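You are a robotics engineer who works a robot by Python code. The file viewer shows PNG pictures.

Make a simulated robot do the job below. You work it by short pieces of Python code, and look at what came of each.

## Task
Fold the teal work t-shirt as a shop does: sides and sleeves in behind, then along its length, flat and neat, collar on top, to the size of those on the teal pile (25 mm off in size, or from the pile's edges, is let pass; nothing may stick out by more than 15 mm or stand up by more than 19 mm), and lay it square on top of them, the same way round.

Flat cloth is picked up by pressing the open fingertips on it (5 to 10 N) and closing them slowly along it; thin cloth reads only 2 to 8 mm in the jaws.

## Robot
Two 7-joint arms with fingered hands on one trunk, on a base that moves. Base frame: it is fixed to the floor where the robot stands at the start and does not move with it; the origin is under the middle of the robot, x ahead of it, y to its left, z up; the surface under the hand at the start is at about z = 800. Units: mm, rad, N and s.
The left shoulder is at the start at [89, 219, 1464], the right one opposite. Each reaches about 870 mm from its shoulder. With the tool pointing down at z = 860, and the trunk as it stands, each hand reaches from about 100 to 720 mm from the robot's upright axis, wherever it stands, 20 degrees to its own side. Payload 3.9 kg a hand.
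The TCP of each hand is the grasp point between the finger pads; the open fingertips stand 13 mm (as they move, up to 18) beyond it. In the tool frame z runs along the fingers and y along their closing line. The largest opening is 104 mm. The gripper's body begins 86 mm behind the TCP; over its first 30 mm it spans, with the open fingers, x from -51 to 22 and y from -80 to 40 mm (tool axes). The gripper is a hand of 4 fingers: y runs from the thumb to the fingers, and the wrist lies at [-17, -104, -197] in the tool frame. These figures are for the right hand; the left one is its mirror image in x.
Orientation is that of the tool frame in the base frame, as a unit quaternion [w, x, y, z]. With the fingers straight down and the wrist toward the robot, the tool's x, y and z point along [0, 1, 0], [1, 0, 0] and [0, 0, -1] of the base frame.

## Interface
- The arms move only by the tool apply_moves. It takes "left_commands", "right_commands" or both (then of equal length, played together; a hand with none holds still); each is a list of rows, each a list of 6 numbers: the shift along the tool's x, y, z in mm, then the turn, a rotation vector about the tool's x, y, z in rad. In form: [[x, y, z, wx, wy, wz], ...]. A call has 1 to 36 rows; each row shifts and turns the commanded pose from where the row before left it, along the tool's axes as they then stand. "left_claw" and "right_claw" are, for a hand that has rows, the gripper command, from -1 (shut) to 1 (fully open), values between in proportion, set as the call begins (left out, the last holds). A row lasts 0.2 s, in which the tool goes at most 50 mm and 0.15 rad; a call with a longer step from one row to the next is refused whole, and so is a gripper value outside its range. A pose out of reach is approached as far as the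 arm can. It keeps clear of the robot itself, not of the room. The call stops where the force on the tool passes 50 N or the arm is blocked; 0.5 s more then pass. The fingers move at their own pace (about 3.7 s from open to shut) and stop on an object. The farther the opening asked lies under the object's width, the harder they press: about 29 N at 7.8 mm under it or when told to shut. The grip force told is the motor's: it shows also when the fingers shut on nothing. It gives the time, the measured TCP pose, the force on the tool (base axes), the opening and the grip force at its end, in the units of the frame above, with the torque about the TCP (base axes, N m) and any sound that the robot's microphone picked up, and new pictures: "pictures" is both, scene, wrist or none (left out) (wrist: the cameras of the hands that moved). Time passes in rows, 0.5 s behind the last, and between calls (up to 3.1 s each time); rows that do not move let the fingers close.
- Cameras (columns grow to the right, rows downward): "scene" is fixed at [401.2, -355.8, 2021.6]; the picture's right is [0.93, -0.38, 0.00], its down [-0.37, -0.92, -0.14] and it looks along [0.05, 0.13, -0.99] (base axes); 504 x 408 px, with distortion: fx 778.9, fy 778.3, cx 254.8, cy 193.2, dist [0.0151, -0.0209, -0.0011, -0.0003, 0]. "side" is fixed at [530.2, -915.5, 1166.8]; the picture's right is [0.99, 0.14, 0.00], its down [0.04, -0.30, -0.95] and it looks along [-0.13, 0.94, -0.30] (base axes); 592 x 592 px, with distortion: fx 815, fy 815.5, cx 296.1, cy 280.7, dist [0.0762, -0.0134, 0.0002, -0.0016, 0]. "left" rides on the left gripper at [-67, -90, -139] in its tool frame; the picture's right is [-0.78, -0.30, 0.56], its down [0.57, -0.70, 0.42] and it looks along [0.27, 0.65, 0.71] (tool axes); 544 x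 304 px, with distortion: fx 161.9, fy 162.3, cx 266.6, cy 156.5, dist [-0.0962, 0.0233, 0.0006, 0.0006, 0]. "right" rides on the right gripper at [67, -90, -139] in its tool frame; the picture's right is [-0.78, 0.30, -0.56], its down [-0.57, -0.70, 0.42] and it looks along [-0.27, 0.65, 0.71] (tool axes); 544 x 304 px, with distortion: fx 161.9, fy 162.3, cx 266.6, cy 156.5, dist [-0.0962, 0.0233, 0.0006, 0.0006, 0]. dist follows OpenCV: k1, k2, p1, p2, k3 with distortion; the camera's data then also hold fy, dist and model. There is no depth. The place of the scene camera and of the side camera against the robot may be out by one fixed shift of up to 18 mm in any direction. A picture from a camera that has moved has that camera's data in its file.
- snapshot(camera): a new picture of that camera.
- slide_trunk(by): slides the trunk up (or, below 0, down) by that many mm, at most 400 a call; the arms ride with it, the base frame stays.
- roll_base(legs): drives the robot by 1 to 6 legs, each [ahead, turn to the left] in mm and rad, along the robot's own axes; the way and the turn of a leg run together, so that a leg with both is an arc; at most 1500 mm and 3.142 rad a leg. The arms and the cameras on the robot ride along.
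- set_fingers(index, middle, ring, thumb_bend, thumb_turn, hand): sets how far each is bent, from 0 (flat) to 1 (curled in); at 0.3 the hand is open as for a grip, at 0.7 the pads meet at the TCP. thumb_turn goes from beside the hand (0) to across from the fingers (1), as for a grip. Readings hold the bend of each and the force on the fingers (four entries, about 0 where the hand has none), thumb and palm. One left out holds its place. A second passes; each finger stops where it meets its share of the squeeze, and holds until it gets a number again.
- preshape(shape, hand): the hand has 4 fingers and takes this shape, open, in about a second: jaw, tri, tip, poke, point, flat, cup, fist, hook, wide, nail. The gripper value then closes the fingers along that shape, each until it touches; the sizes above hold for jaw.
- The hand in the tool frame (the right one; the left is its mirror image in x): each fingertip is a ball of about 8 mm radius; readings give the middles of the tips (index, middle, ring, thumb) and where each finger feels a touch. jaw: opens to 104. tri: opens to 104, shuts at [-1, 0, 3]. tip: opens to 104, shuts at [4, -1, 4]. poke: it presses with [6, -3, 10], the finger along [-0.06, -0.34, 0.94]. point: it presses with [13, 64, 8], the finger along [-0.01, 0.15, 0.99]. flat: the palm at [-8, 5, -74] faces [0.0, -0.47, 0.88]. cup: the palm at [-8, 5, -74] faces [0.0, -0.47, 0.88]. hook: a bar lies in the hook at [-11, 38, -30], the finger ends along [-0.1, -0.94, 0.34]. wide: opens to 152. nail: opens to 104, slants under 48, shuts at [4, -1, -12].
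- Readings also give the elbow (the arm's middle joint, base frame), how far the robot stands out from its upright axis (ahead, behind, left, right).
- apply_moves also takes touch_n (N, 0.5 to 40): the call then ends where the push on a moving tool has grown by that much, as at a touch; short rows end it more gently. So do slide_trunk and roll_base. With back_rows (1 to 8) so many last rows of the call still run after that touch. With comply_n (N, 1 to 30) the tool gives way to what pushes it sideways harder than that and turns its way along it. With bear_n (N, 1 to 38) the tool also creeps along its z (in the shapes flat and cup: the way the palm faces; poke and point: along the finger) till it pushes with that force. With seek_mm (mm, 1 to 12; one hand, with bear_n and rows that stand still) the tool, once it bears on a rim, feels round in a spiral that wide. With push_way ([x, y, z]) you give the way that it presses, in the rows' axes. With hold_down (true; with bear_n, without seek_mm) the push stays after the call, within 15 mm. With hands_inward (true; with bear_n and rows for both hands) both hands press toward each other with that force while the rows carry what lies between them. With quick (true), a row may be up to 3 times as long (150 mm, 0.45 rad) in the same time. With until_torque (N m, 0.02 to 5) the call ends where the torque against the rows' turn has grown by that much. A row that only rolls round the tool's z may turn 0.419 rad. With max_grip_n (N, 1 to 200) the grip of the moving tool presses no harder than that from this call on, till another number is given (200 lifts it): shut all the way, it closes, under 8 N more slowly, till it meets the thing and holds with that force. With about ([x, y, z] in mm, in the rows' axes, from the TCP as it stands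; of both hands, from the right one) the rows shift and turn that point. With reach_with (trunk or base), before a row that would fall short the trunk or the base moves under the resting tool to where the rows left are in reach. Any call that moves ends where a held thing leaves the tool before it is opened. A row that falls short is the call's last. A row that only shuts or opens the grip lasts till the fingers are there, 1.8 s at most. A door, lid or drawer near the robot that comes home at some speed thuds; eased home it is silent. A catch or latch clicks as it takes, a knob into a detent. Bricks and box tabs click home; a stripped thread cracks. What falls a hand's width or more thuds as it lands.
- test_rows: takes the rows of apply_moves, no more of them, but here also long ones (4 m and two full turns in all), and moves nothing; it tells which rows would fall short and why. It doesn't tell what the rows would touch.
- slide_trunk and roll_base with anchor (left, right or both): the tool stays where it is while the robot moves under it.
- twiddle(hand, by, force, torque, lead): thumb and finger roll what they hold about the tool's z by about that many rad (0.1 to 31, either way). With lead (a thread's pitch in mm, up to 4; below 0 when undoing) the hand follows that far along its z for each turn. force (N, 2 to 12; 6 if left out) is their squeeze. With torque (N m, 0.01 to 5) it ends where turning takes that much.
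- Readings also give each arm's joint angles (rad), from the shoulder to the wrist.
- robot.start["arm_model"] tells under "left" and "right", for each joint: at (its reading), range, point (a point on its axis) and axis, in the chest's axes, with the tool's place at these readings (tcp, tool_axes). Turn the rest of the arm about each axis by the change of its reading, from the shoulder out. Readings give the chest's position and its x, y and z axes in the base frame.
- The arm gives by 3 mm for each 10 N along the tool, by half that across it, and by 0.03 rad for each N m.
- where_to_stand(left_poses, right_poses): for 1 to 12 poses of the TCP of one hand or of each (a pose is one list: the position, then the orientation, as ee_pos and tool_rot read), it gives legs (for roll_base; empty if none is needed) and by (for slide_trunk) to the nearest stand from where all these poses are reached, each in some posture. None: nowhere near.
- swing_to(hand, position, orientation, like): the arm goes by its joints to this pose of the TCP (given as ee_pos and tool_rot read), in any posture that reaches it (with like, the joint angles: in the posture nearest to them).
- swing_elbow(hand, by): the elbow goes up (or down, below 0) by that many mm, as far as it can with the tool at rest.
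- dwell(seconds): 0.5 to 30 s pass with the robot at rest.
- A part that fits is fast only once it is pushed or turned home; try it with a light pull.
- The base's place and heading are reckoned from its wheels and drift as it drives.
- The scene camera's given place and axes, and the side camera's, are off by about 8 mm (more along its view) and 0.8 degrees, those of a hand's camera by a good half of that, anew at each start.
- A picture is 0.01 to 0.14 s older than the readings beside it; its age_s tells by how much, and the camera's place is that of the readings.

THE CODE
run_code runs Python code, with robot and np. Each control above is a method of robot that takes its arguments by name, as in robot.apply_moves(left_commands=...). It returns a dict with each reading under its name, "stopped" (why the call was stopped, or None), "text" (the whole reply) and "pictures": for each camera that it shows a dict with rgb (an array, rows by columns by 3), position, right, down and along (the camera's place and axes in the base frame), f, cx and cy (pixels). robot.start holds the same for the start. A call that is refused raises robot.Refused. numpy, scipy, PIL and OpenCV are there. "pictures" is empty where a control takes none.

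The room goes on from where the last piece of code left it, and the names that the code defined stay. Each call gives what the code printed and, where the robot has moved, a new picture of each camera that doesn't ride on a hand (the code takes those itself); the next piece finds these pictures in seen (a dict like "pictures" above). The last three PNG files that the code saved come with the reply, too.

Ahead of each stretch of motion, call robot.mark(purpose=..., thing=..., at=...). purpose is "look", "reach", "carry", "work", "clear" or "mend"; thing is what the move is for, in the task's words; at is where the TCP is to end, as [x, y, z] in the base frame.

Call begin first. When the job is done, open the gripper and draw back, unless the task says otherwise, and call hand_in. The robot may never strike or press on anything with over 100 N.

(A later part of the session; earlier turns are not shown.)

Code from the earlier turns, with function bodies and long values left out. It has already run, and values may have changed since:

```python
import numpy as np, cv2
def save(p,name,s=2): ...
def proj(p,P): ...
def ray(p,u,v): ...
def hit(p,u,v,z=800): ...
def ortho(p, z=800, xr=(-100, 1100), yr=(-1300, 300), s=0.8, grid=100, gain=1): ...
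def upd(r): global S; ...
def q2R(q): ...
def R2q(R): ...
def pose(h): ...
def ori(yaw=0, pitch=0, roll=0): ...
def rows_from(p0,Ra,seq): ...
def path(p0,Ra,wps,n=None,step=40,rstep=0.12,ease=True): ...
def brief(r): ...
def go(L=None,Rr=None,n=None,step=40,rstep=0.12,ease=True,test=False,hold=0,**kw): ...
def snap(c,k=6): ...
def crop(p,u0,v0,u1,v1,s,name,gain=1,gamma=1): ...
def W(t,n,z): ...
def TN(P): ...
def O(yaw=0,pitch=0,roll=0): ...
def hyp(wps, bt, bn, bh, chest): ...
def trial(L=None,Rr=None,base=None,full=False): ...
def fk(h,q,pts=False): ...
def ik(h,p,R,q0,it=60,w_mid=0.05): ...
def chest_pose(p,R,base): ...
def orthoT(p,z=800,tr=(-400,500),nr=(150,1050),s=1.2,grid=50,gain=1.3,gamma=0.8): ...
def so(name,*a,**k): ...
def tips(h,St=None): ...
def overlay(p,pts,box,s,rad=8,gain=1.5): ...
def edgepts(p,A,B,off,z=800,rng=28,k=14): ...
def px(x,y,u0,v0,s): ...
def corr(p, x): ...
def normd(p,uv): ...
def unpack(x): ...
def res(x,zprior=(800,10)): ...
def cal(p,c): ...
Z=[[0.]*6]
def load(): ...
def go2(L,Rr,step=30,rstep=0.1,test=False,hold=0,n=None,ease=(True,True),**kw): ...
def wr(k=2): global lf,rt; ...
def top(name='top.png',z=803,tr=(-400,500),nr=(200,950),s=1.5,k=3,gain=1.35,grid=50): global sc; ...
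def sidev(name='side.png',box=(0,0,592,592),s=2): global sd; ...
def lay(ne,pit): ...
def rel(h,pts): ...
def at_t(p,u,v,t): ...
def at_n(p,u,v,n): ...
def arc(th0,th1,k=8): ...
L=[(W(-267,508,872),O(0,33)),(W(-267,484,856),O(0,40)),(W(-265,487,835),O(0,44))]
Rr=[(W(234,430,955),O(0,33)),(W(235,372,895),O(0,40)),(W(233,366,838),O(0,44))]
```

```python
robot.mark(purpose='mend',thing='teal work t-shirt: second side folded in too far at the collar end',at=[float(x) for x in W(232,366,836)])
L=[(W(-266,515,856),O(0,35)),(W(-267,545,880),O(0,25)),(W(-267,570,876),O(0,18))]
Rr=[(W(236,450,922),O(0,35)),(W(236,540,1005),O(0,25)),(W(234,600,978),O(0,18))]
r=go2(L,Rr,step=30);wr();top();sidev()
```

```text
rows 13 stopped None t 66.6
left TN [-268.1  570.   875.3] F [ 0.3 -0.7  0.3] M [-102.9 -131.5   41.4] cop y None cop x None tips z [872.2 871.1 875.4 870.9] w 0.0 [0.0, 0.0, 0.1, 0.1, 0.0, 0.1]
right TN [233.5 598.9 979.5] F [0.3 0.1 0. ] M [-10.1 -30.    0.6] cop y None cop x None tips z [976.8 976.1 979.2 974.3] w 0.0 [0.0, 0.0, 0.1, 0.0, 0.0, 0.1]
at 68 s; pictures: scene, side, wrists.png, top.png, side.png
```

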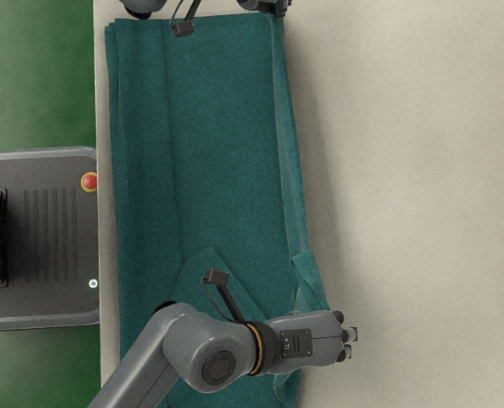

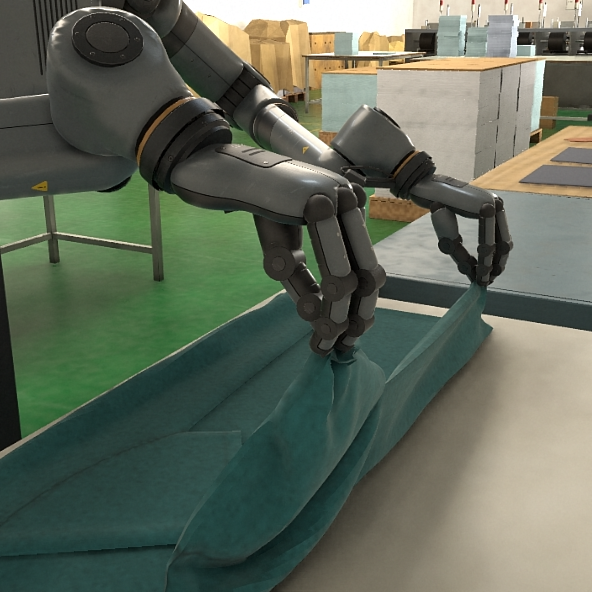

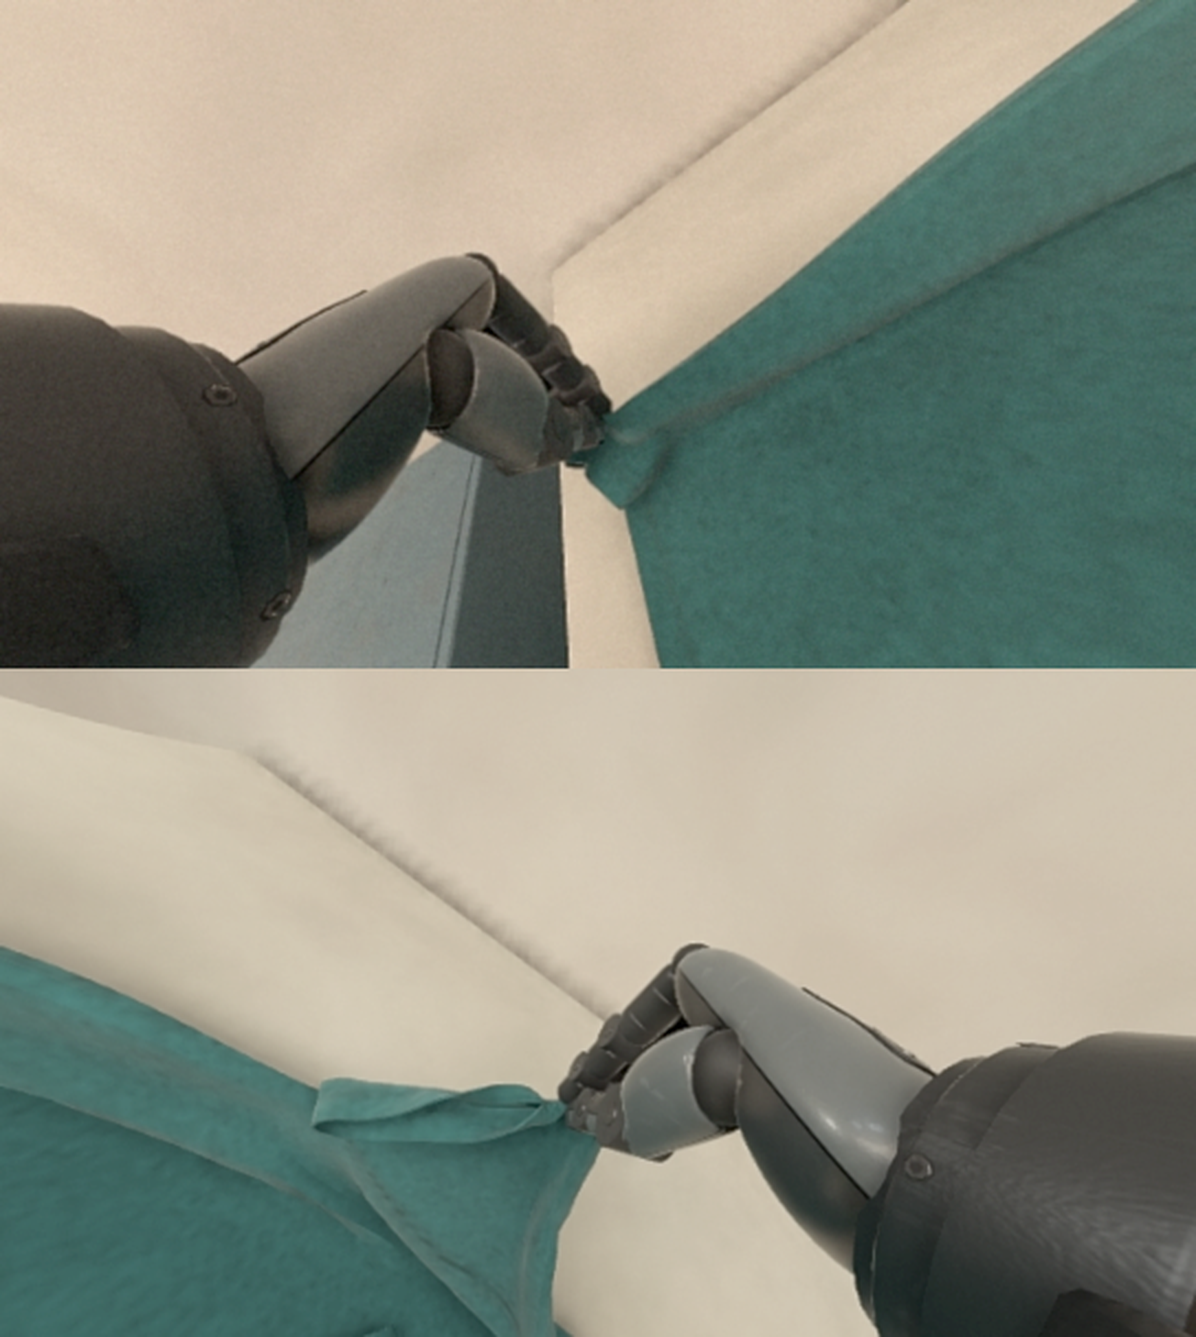

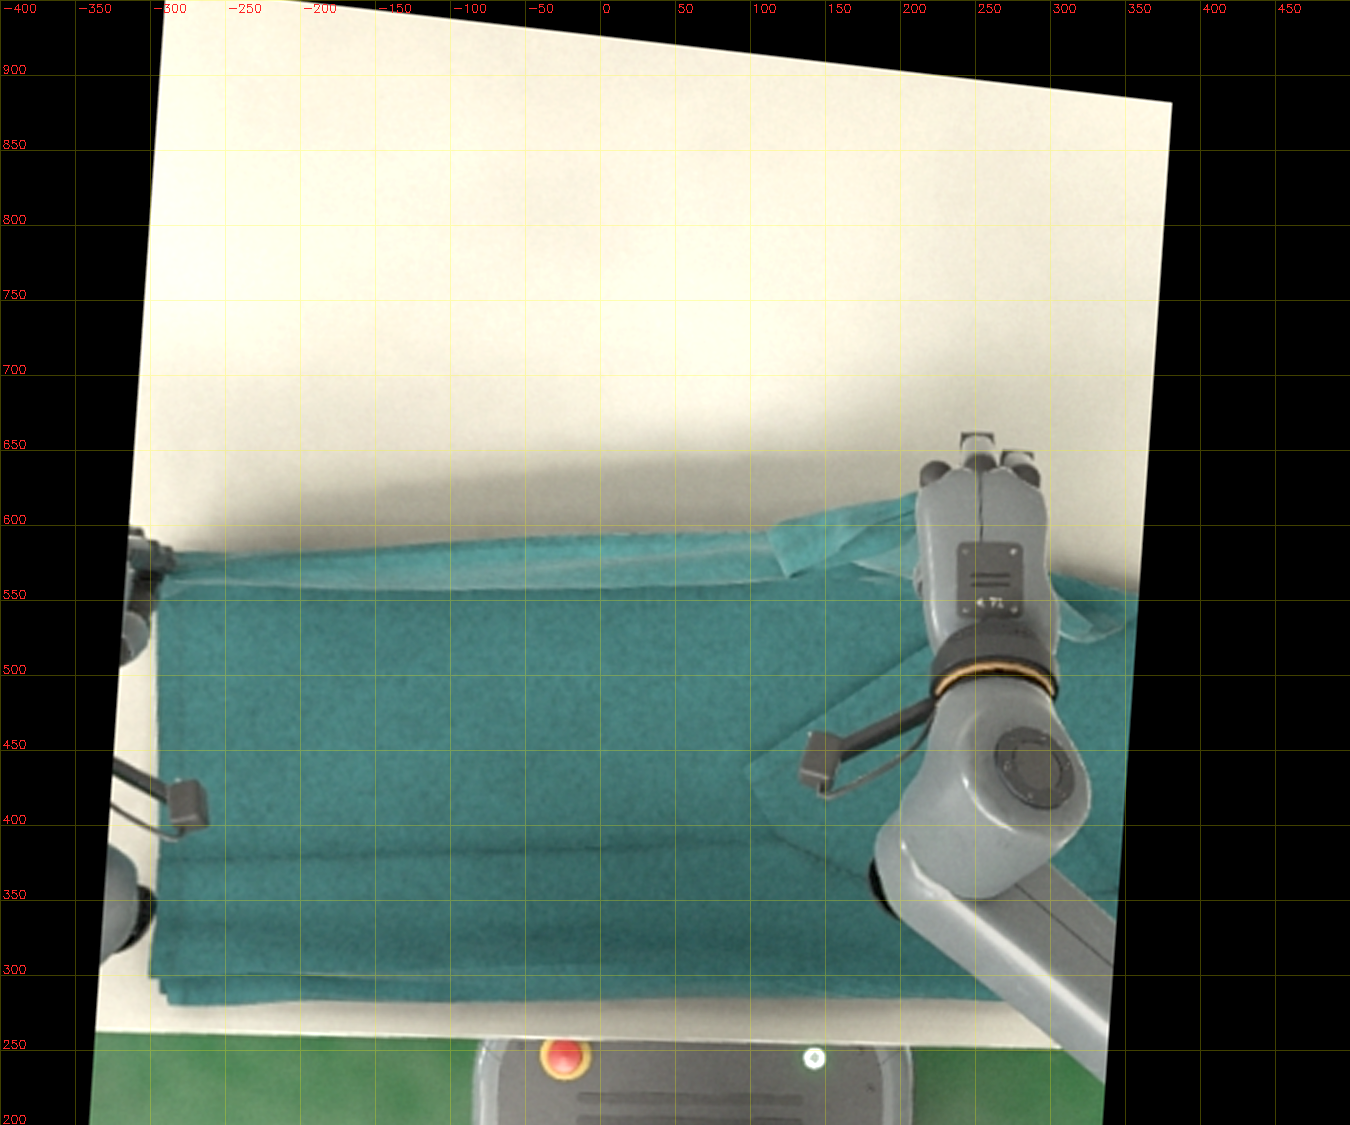

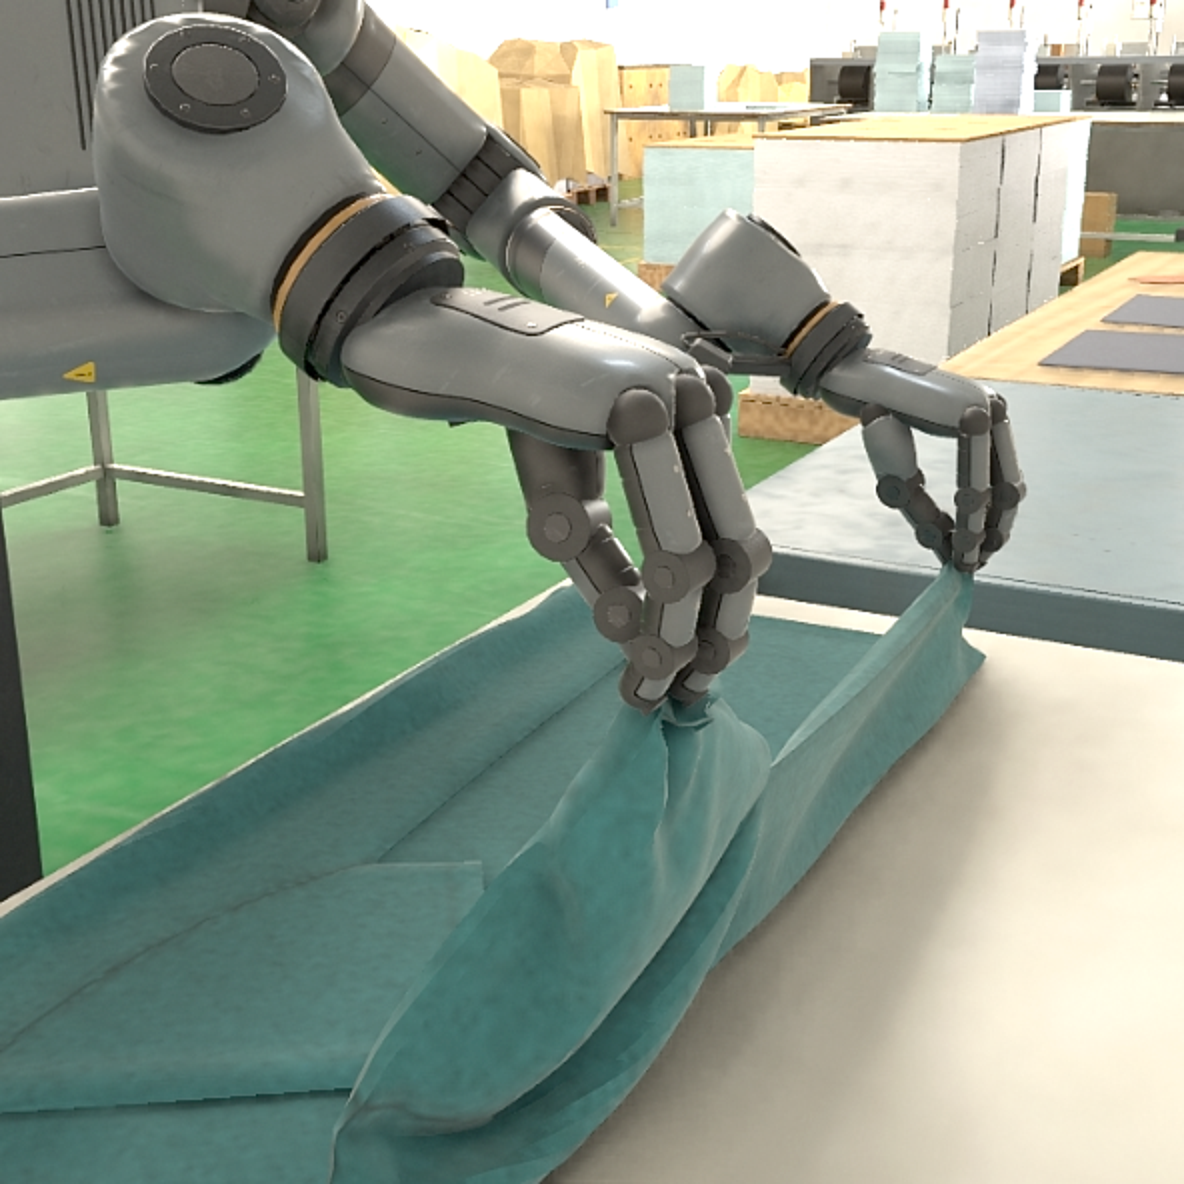

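```python
L=[(W(-266,590,862),O(0,14)),(W(-265,604,850),O(0,12))]
Rr=[(W(232,655,940),O(0,14)),(W(231,695,895),O(0,12))]
r=go2(L,Rr,step=28);top();sidev()
```

```text
rows 7 stopped None t 69.5
left TN [-265.   603.9  850.5] F [0.3 0.  0.4] M [-48.7 -89.   42.5] cop y None cop x None tips z [847.2 845.9 850.6 846.8] w 0.0 [0.0, 0.0, 0.1, 0.0, 0.0, 0.0]
right TN [230.9 695.1 895.4] F [ 0.2  0.1 -0.2] M [ 15.5 -15.7  -3.4] cop y None cop x None tips z [892.4 891.2 895.2 890.9] w 0.0 [0.0, 0.0, 0.1, 0.0, 0.1, 0.0]
at 70 s; pictures: scene, side, top.png, side.png
```

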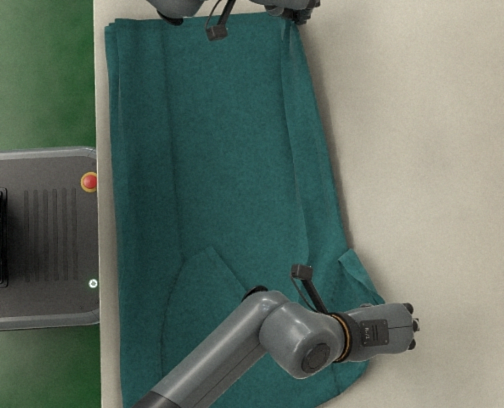

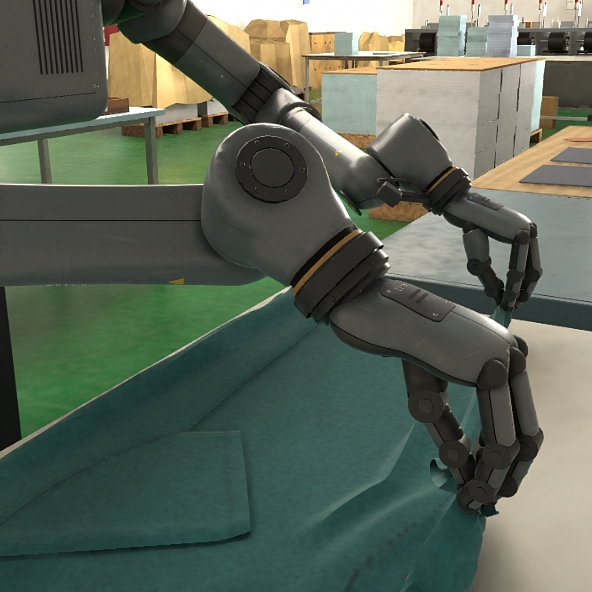

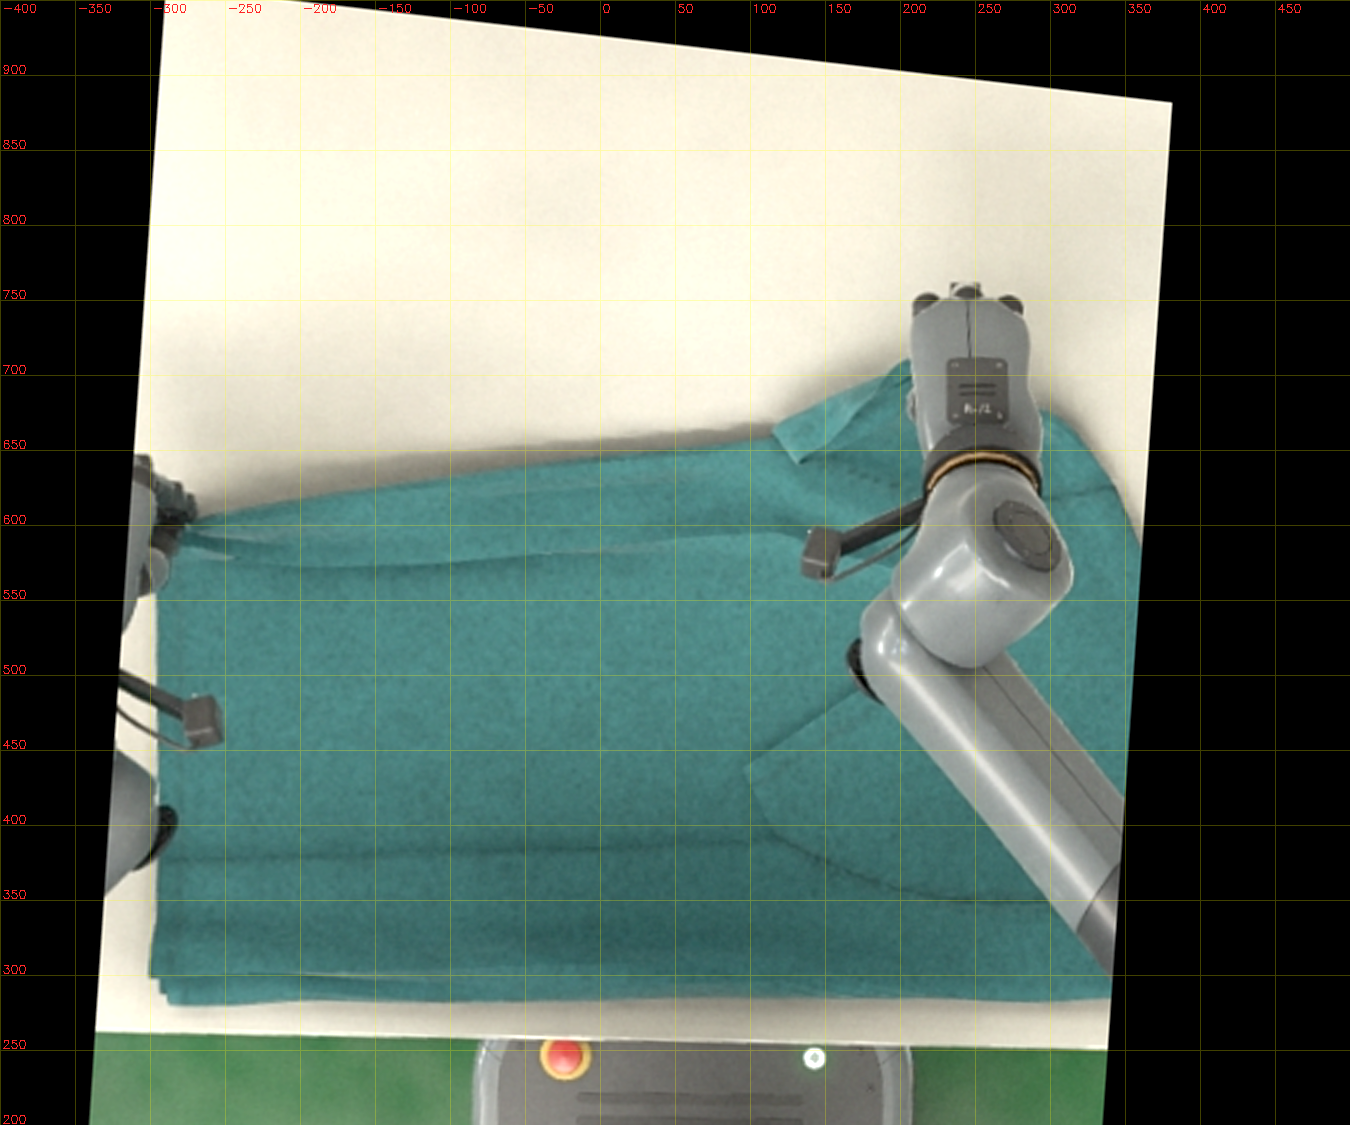

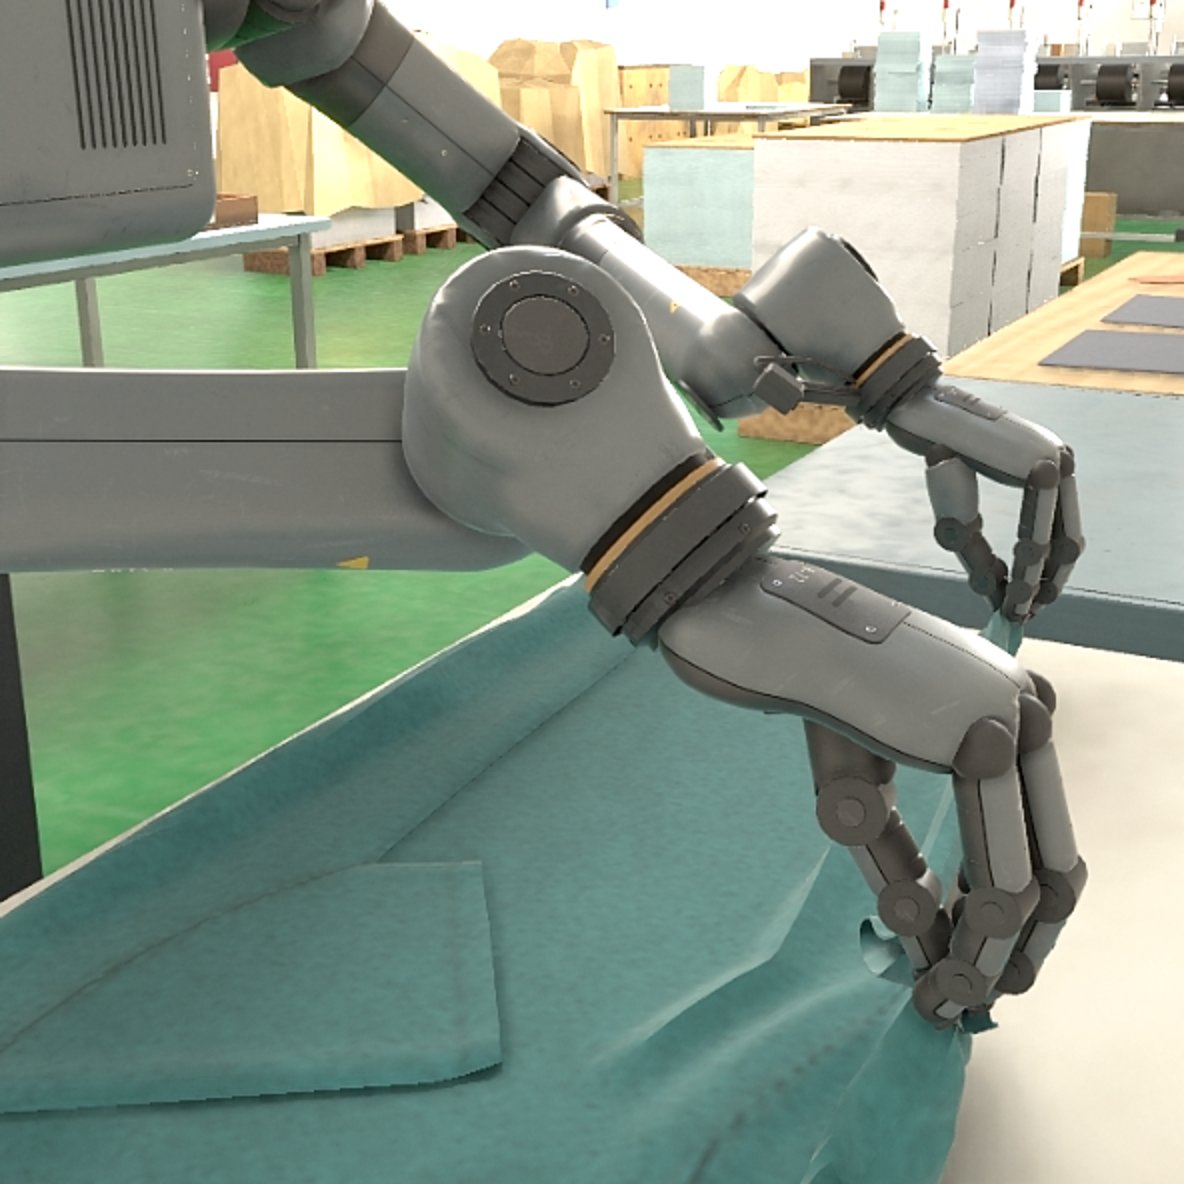

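```python
robot.mark(purpose='work',thing='teal work t-shirt: fold the second side and sleeve in',at=[float(x) for x in W(232,370,836)])
L=[(W(-266,572,862),O(0,22)),(W(-266,538,856),O(0,32)),(W(-266,508,844),O(0,40)),(W(-265,490,836),O(0,44))]
Rr=[(W(232,600,912),O(0,22)),(W(233,520,893),O(0,32)),(W(233,440,860),O(0,40)),(W(232,385,839),O(0,44))]
r=go2(L,Rr,step=24);wr();top();sidev()
```

```text
rows 16 stopped None t 73.2
left TN [-265.2  490.1  836.2] F [0.4 0.1 0.4] M [  2.3 -85.4  56.6] cop y None cop x None tips z [834.2 834.4 836.7 829.6] w 0.0 [0.0, 0.0, 0.0, 0.1, 0.0, 0.0]
right TN [233.4 384.7 839.6] F [0.8 0.3 0.3] M [-38.3 -61.6  37.9] cop y None cop x None tips z [836.3 841.8 839.3 834.9] w 0.0 [0.0, 0.1, 0.1, 0.0, 0.0, 0.0]
at 74 s; pictures: scene, side, wrists.png, top.png, side.png
```

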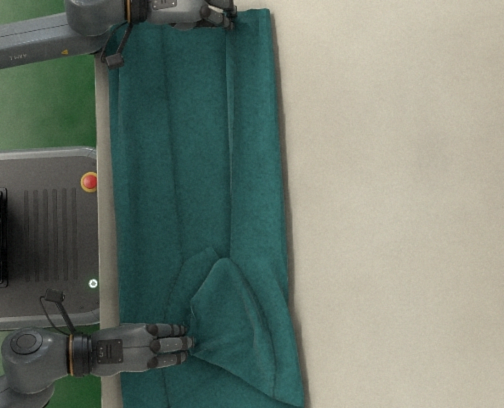

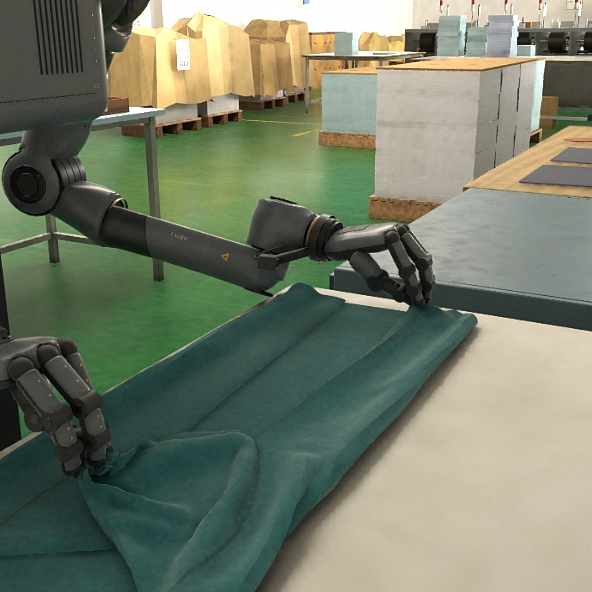

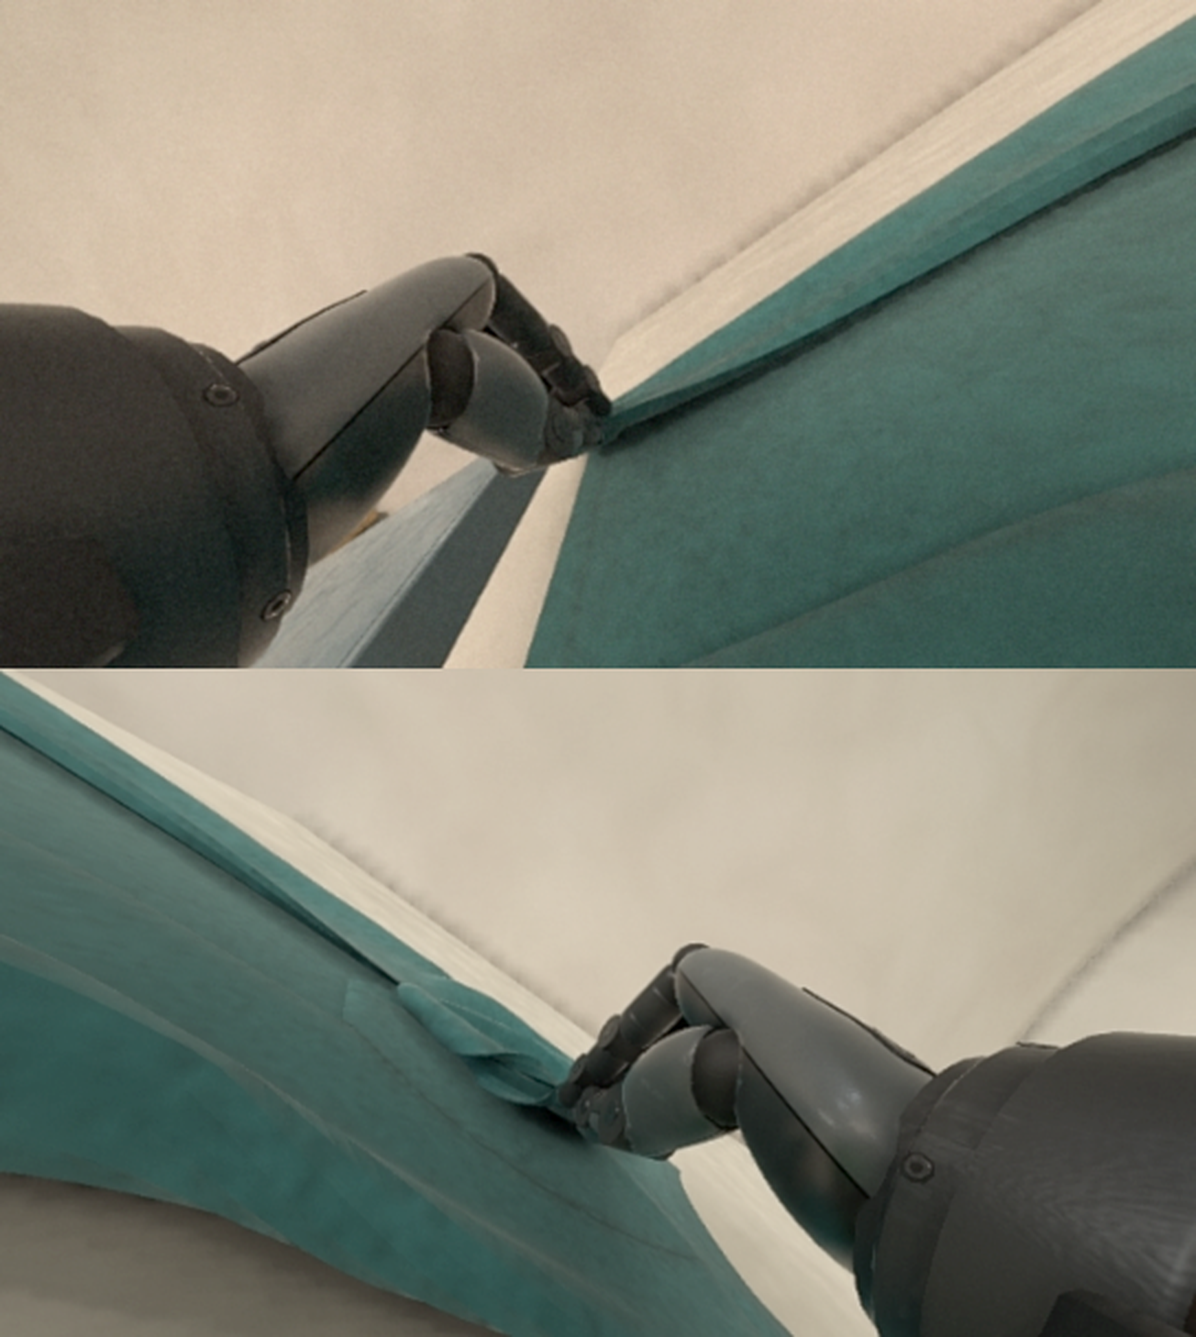

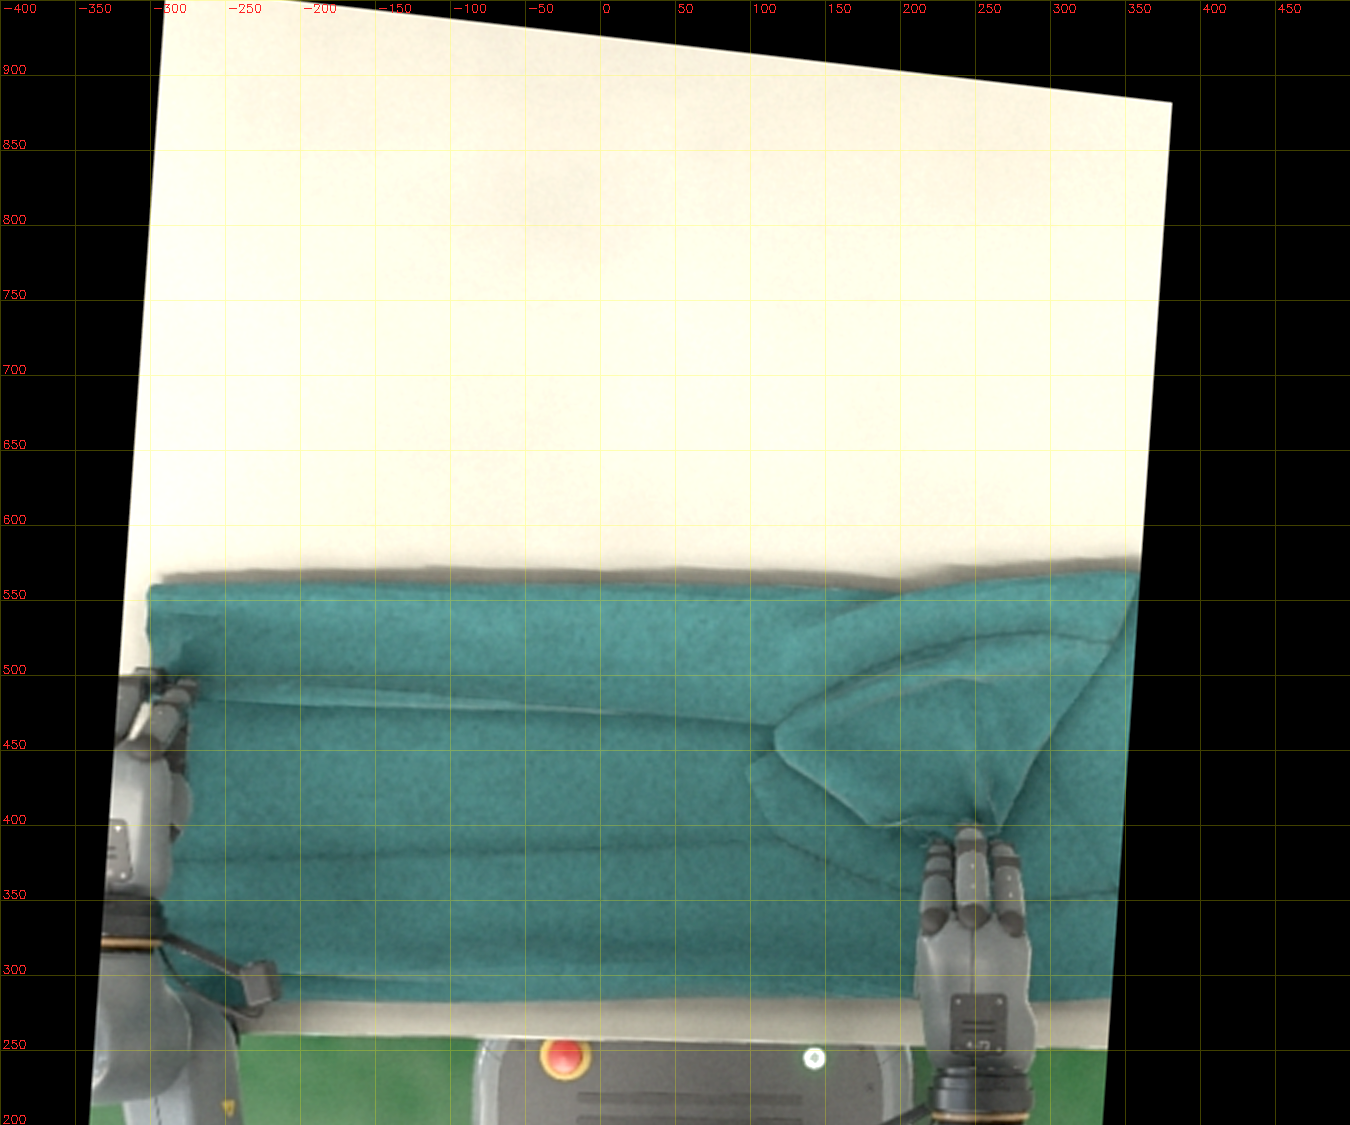

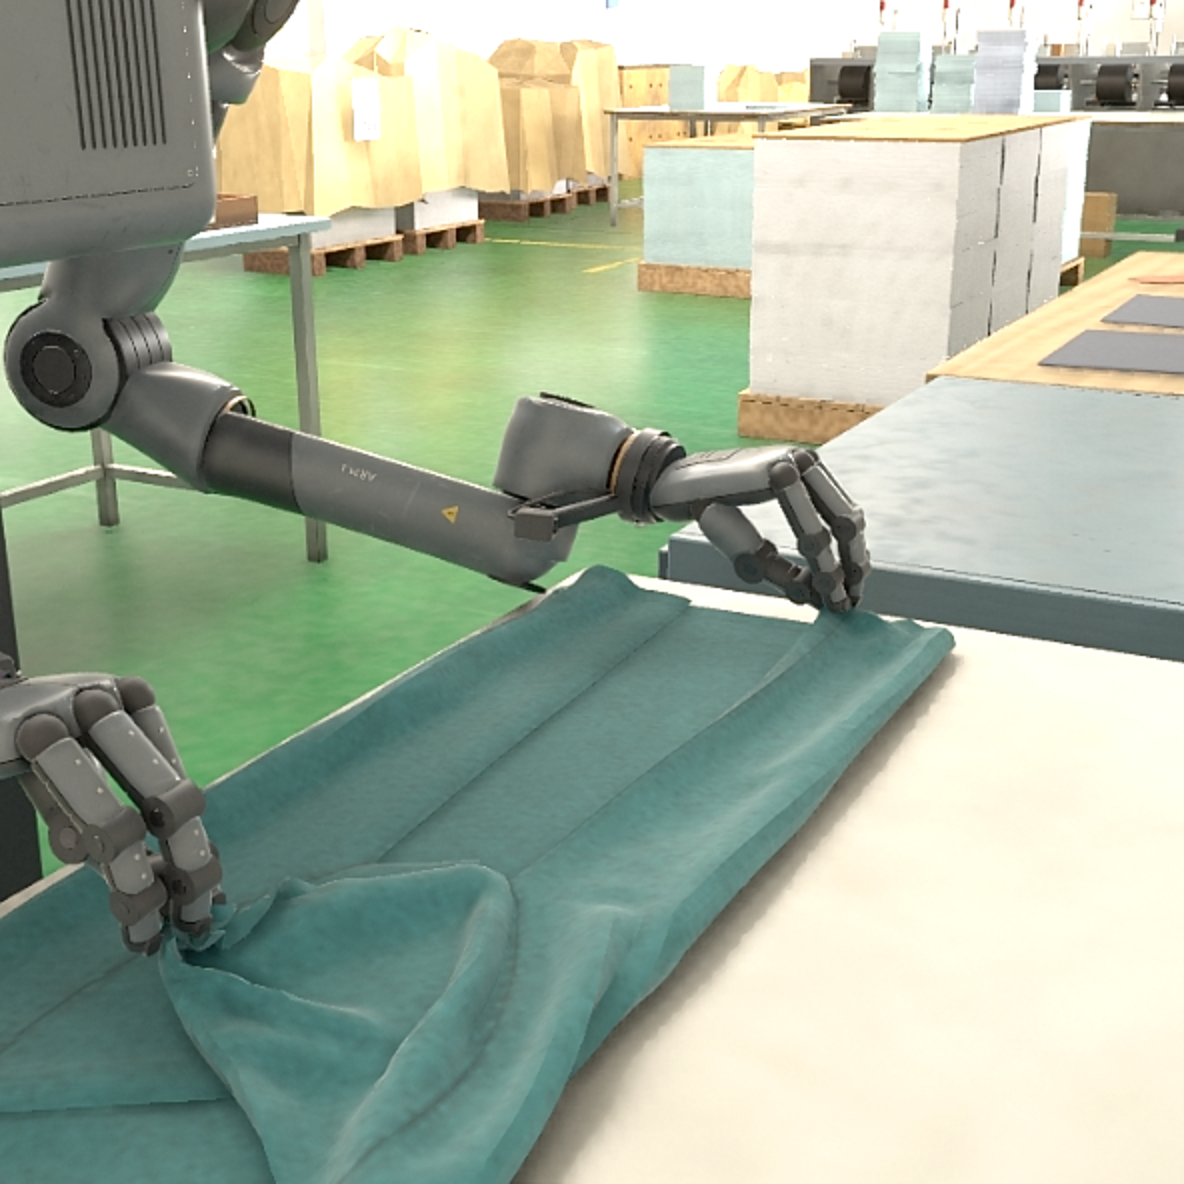

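```python
def tri(obs):
    A=np.zeros((3,3));b=np.zeros(3)
    for p,uv in obs:
        d=ray(p,*uv);M=np.eye(3)-np.outer(d,d);A+=M;b+=M@p['position']
    P=np.linalg.solve(A,b);return TN(P),[float(np.round(np.linalg.norm(proj(p,P)-uv),1)) for p,uv in obs]
def scp(t,n,z=803): return (sc,proj(sc,W(t,n,z)))
def sdp(x,y): return (sd,np.array([(x-.5)/2,(y-.5)/2]))
print('armpit',tri([scp(117,466),sdp(515,878)]))
print('F1 corner',tri([scp(97,438),sdp(481,861)]))
print('hump left',tri([scp(125,450),sdp(480,866)]))
print('hump tip',tri([scp(182,400),sdp(290,880)]))
print('seam',tri([scp(200,510),sdp(505,990)]))
crop(sd,40,400,340,592,4,'a.png',1.7,0.8)
crop(sc,150,230,330,408,6,'b.png',1.9,0.9)
crop(rt,130,110,290,240,8,'c.png',1.7,0.8)
```

```text
armpit (array([116.6, 467.7, 810.8]), [1.1, 2.0])
F1 corner (array([ 96.6, 438.6, 802.9]), [0.4, 0.8])
hump left (array([124.4, 452.9, 817. ]), [1.7, 3.1])
hump tip (array([184.1, 399.8, 827.1]), [1.7, 3.1])
seam (array([199.2, 511.2, 812.3]), [1.0, 2.0])
at 74 s; pictures: a.png, b.png, c.png
```

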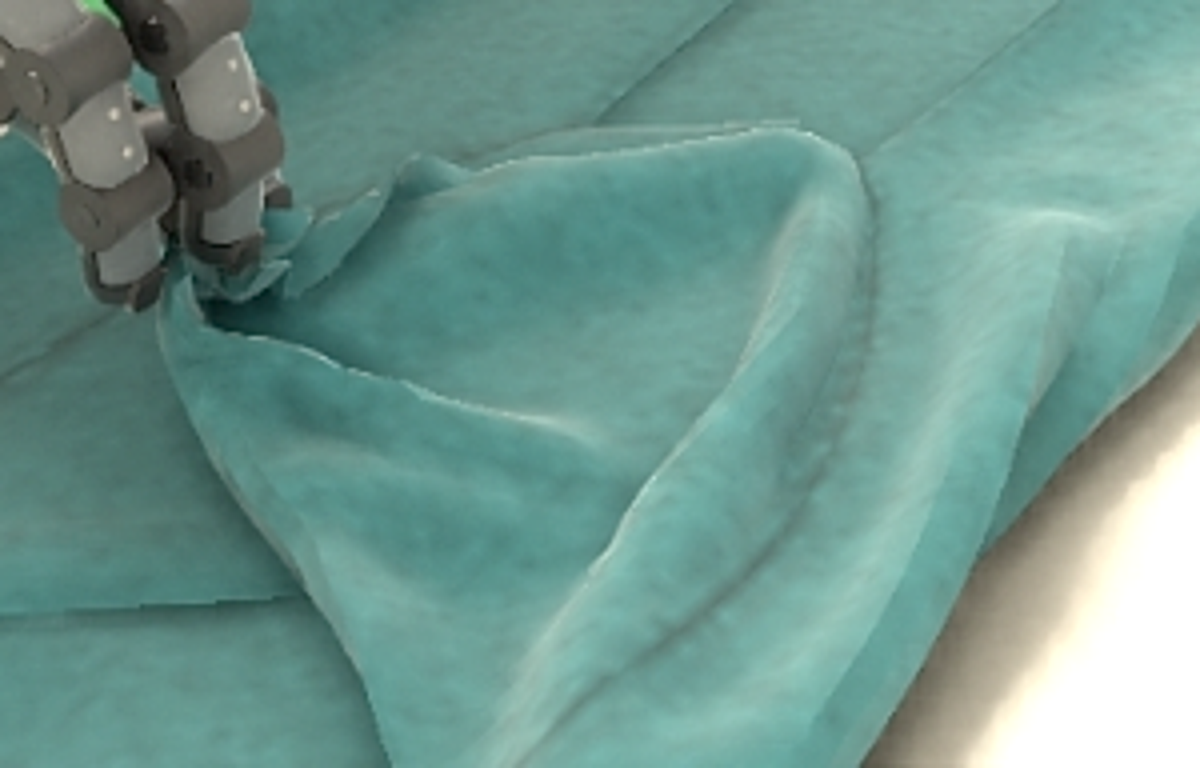

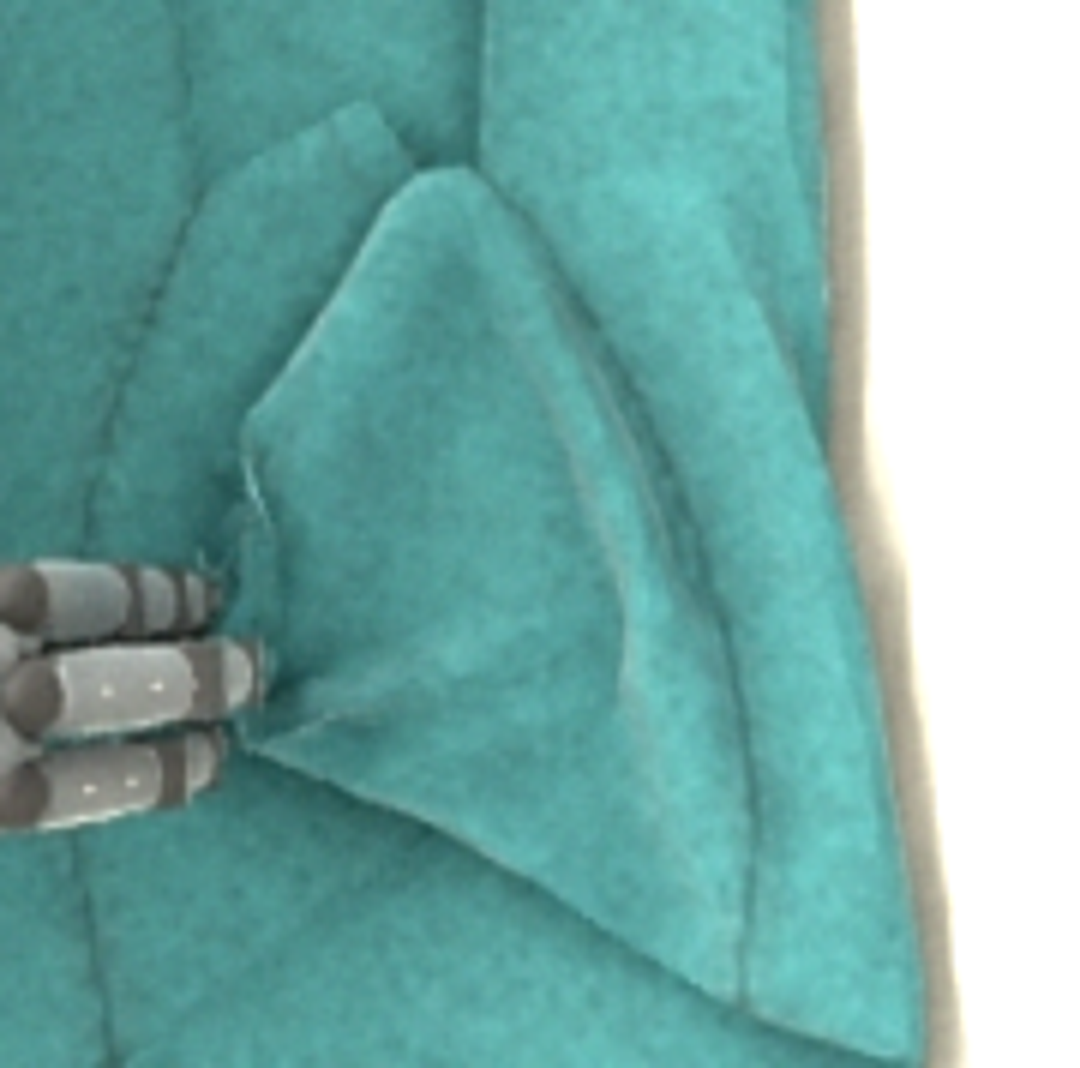

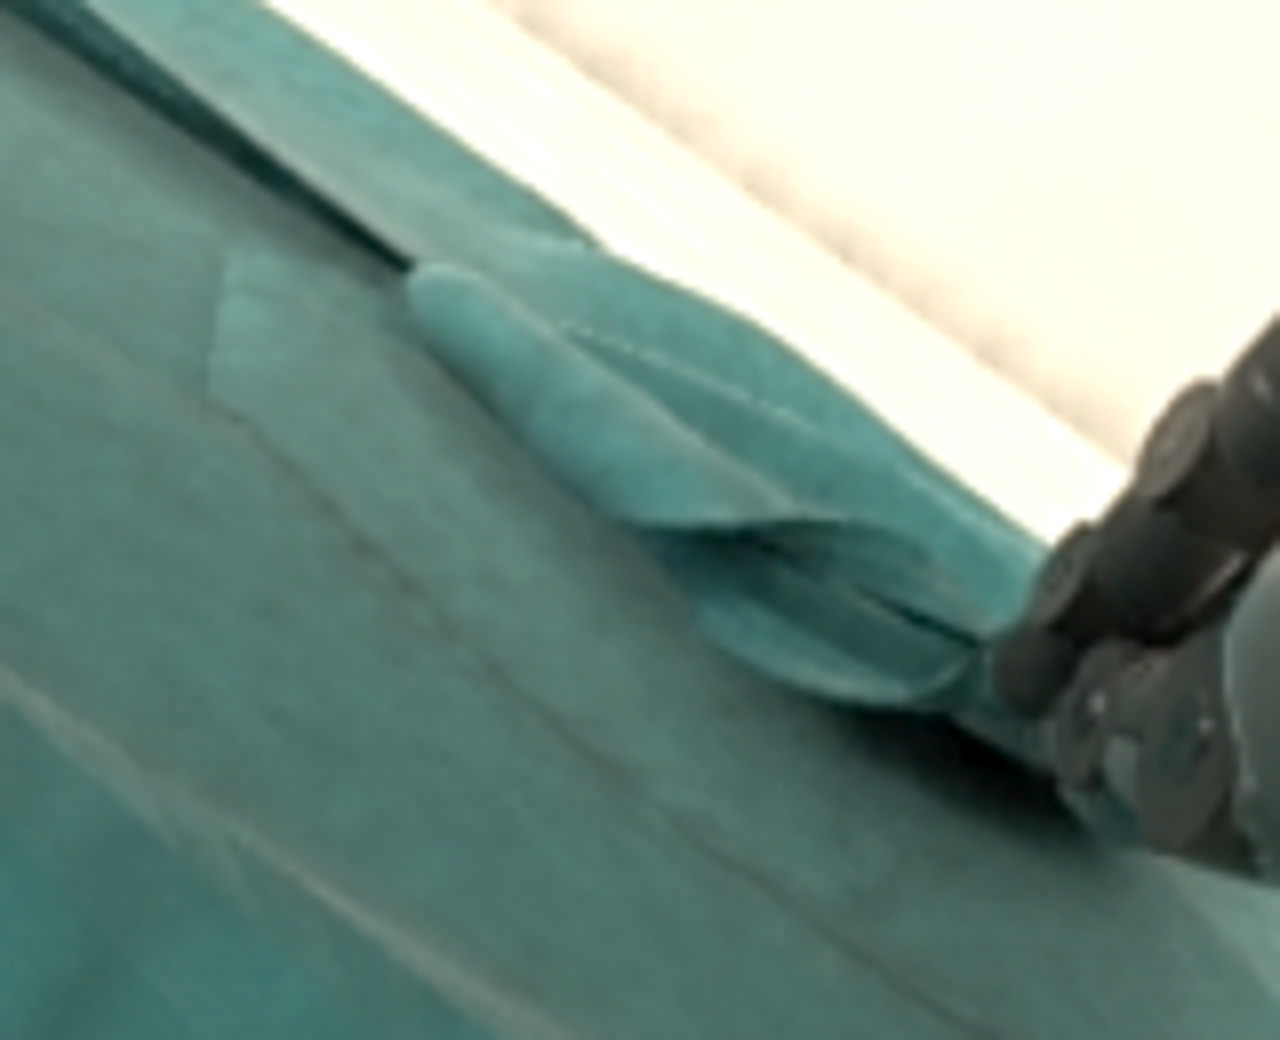

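```python
L=[(W(-265,485,830),O(0,44))]
Rr=[(W(235,370,833),O(0,45))]
r=go2(L,Rr,n=3);top();sidev()
```

```text
rows 3 stopped None t 74.6
left TN [-264.8  484.6  830.3] F [ 0.4 -0.   0.3] M [  0.  -78.2  35.9] cop y None cop x None tips z [828.4 828.4 830.5 823.7] w 0.0 [0.0, 0.1, 0.1, 0.0, 0.1, 0.0]
right TN [235.3 370.4 832.5] F [1.1 0.5 0.5] M [-51.1 -87.9  53.5] cop y None cop x None tips z [829.3 834.6 832.1 827.4] w 0.0 [0.0, 0.0, 0.0, 0.0, 0.0, 0.0]
at 75 s; pictures: scene, side, top.png, side.png
```

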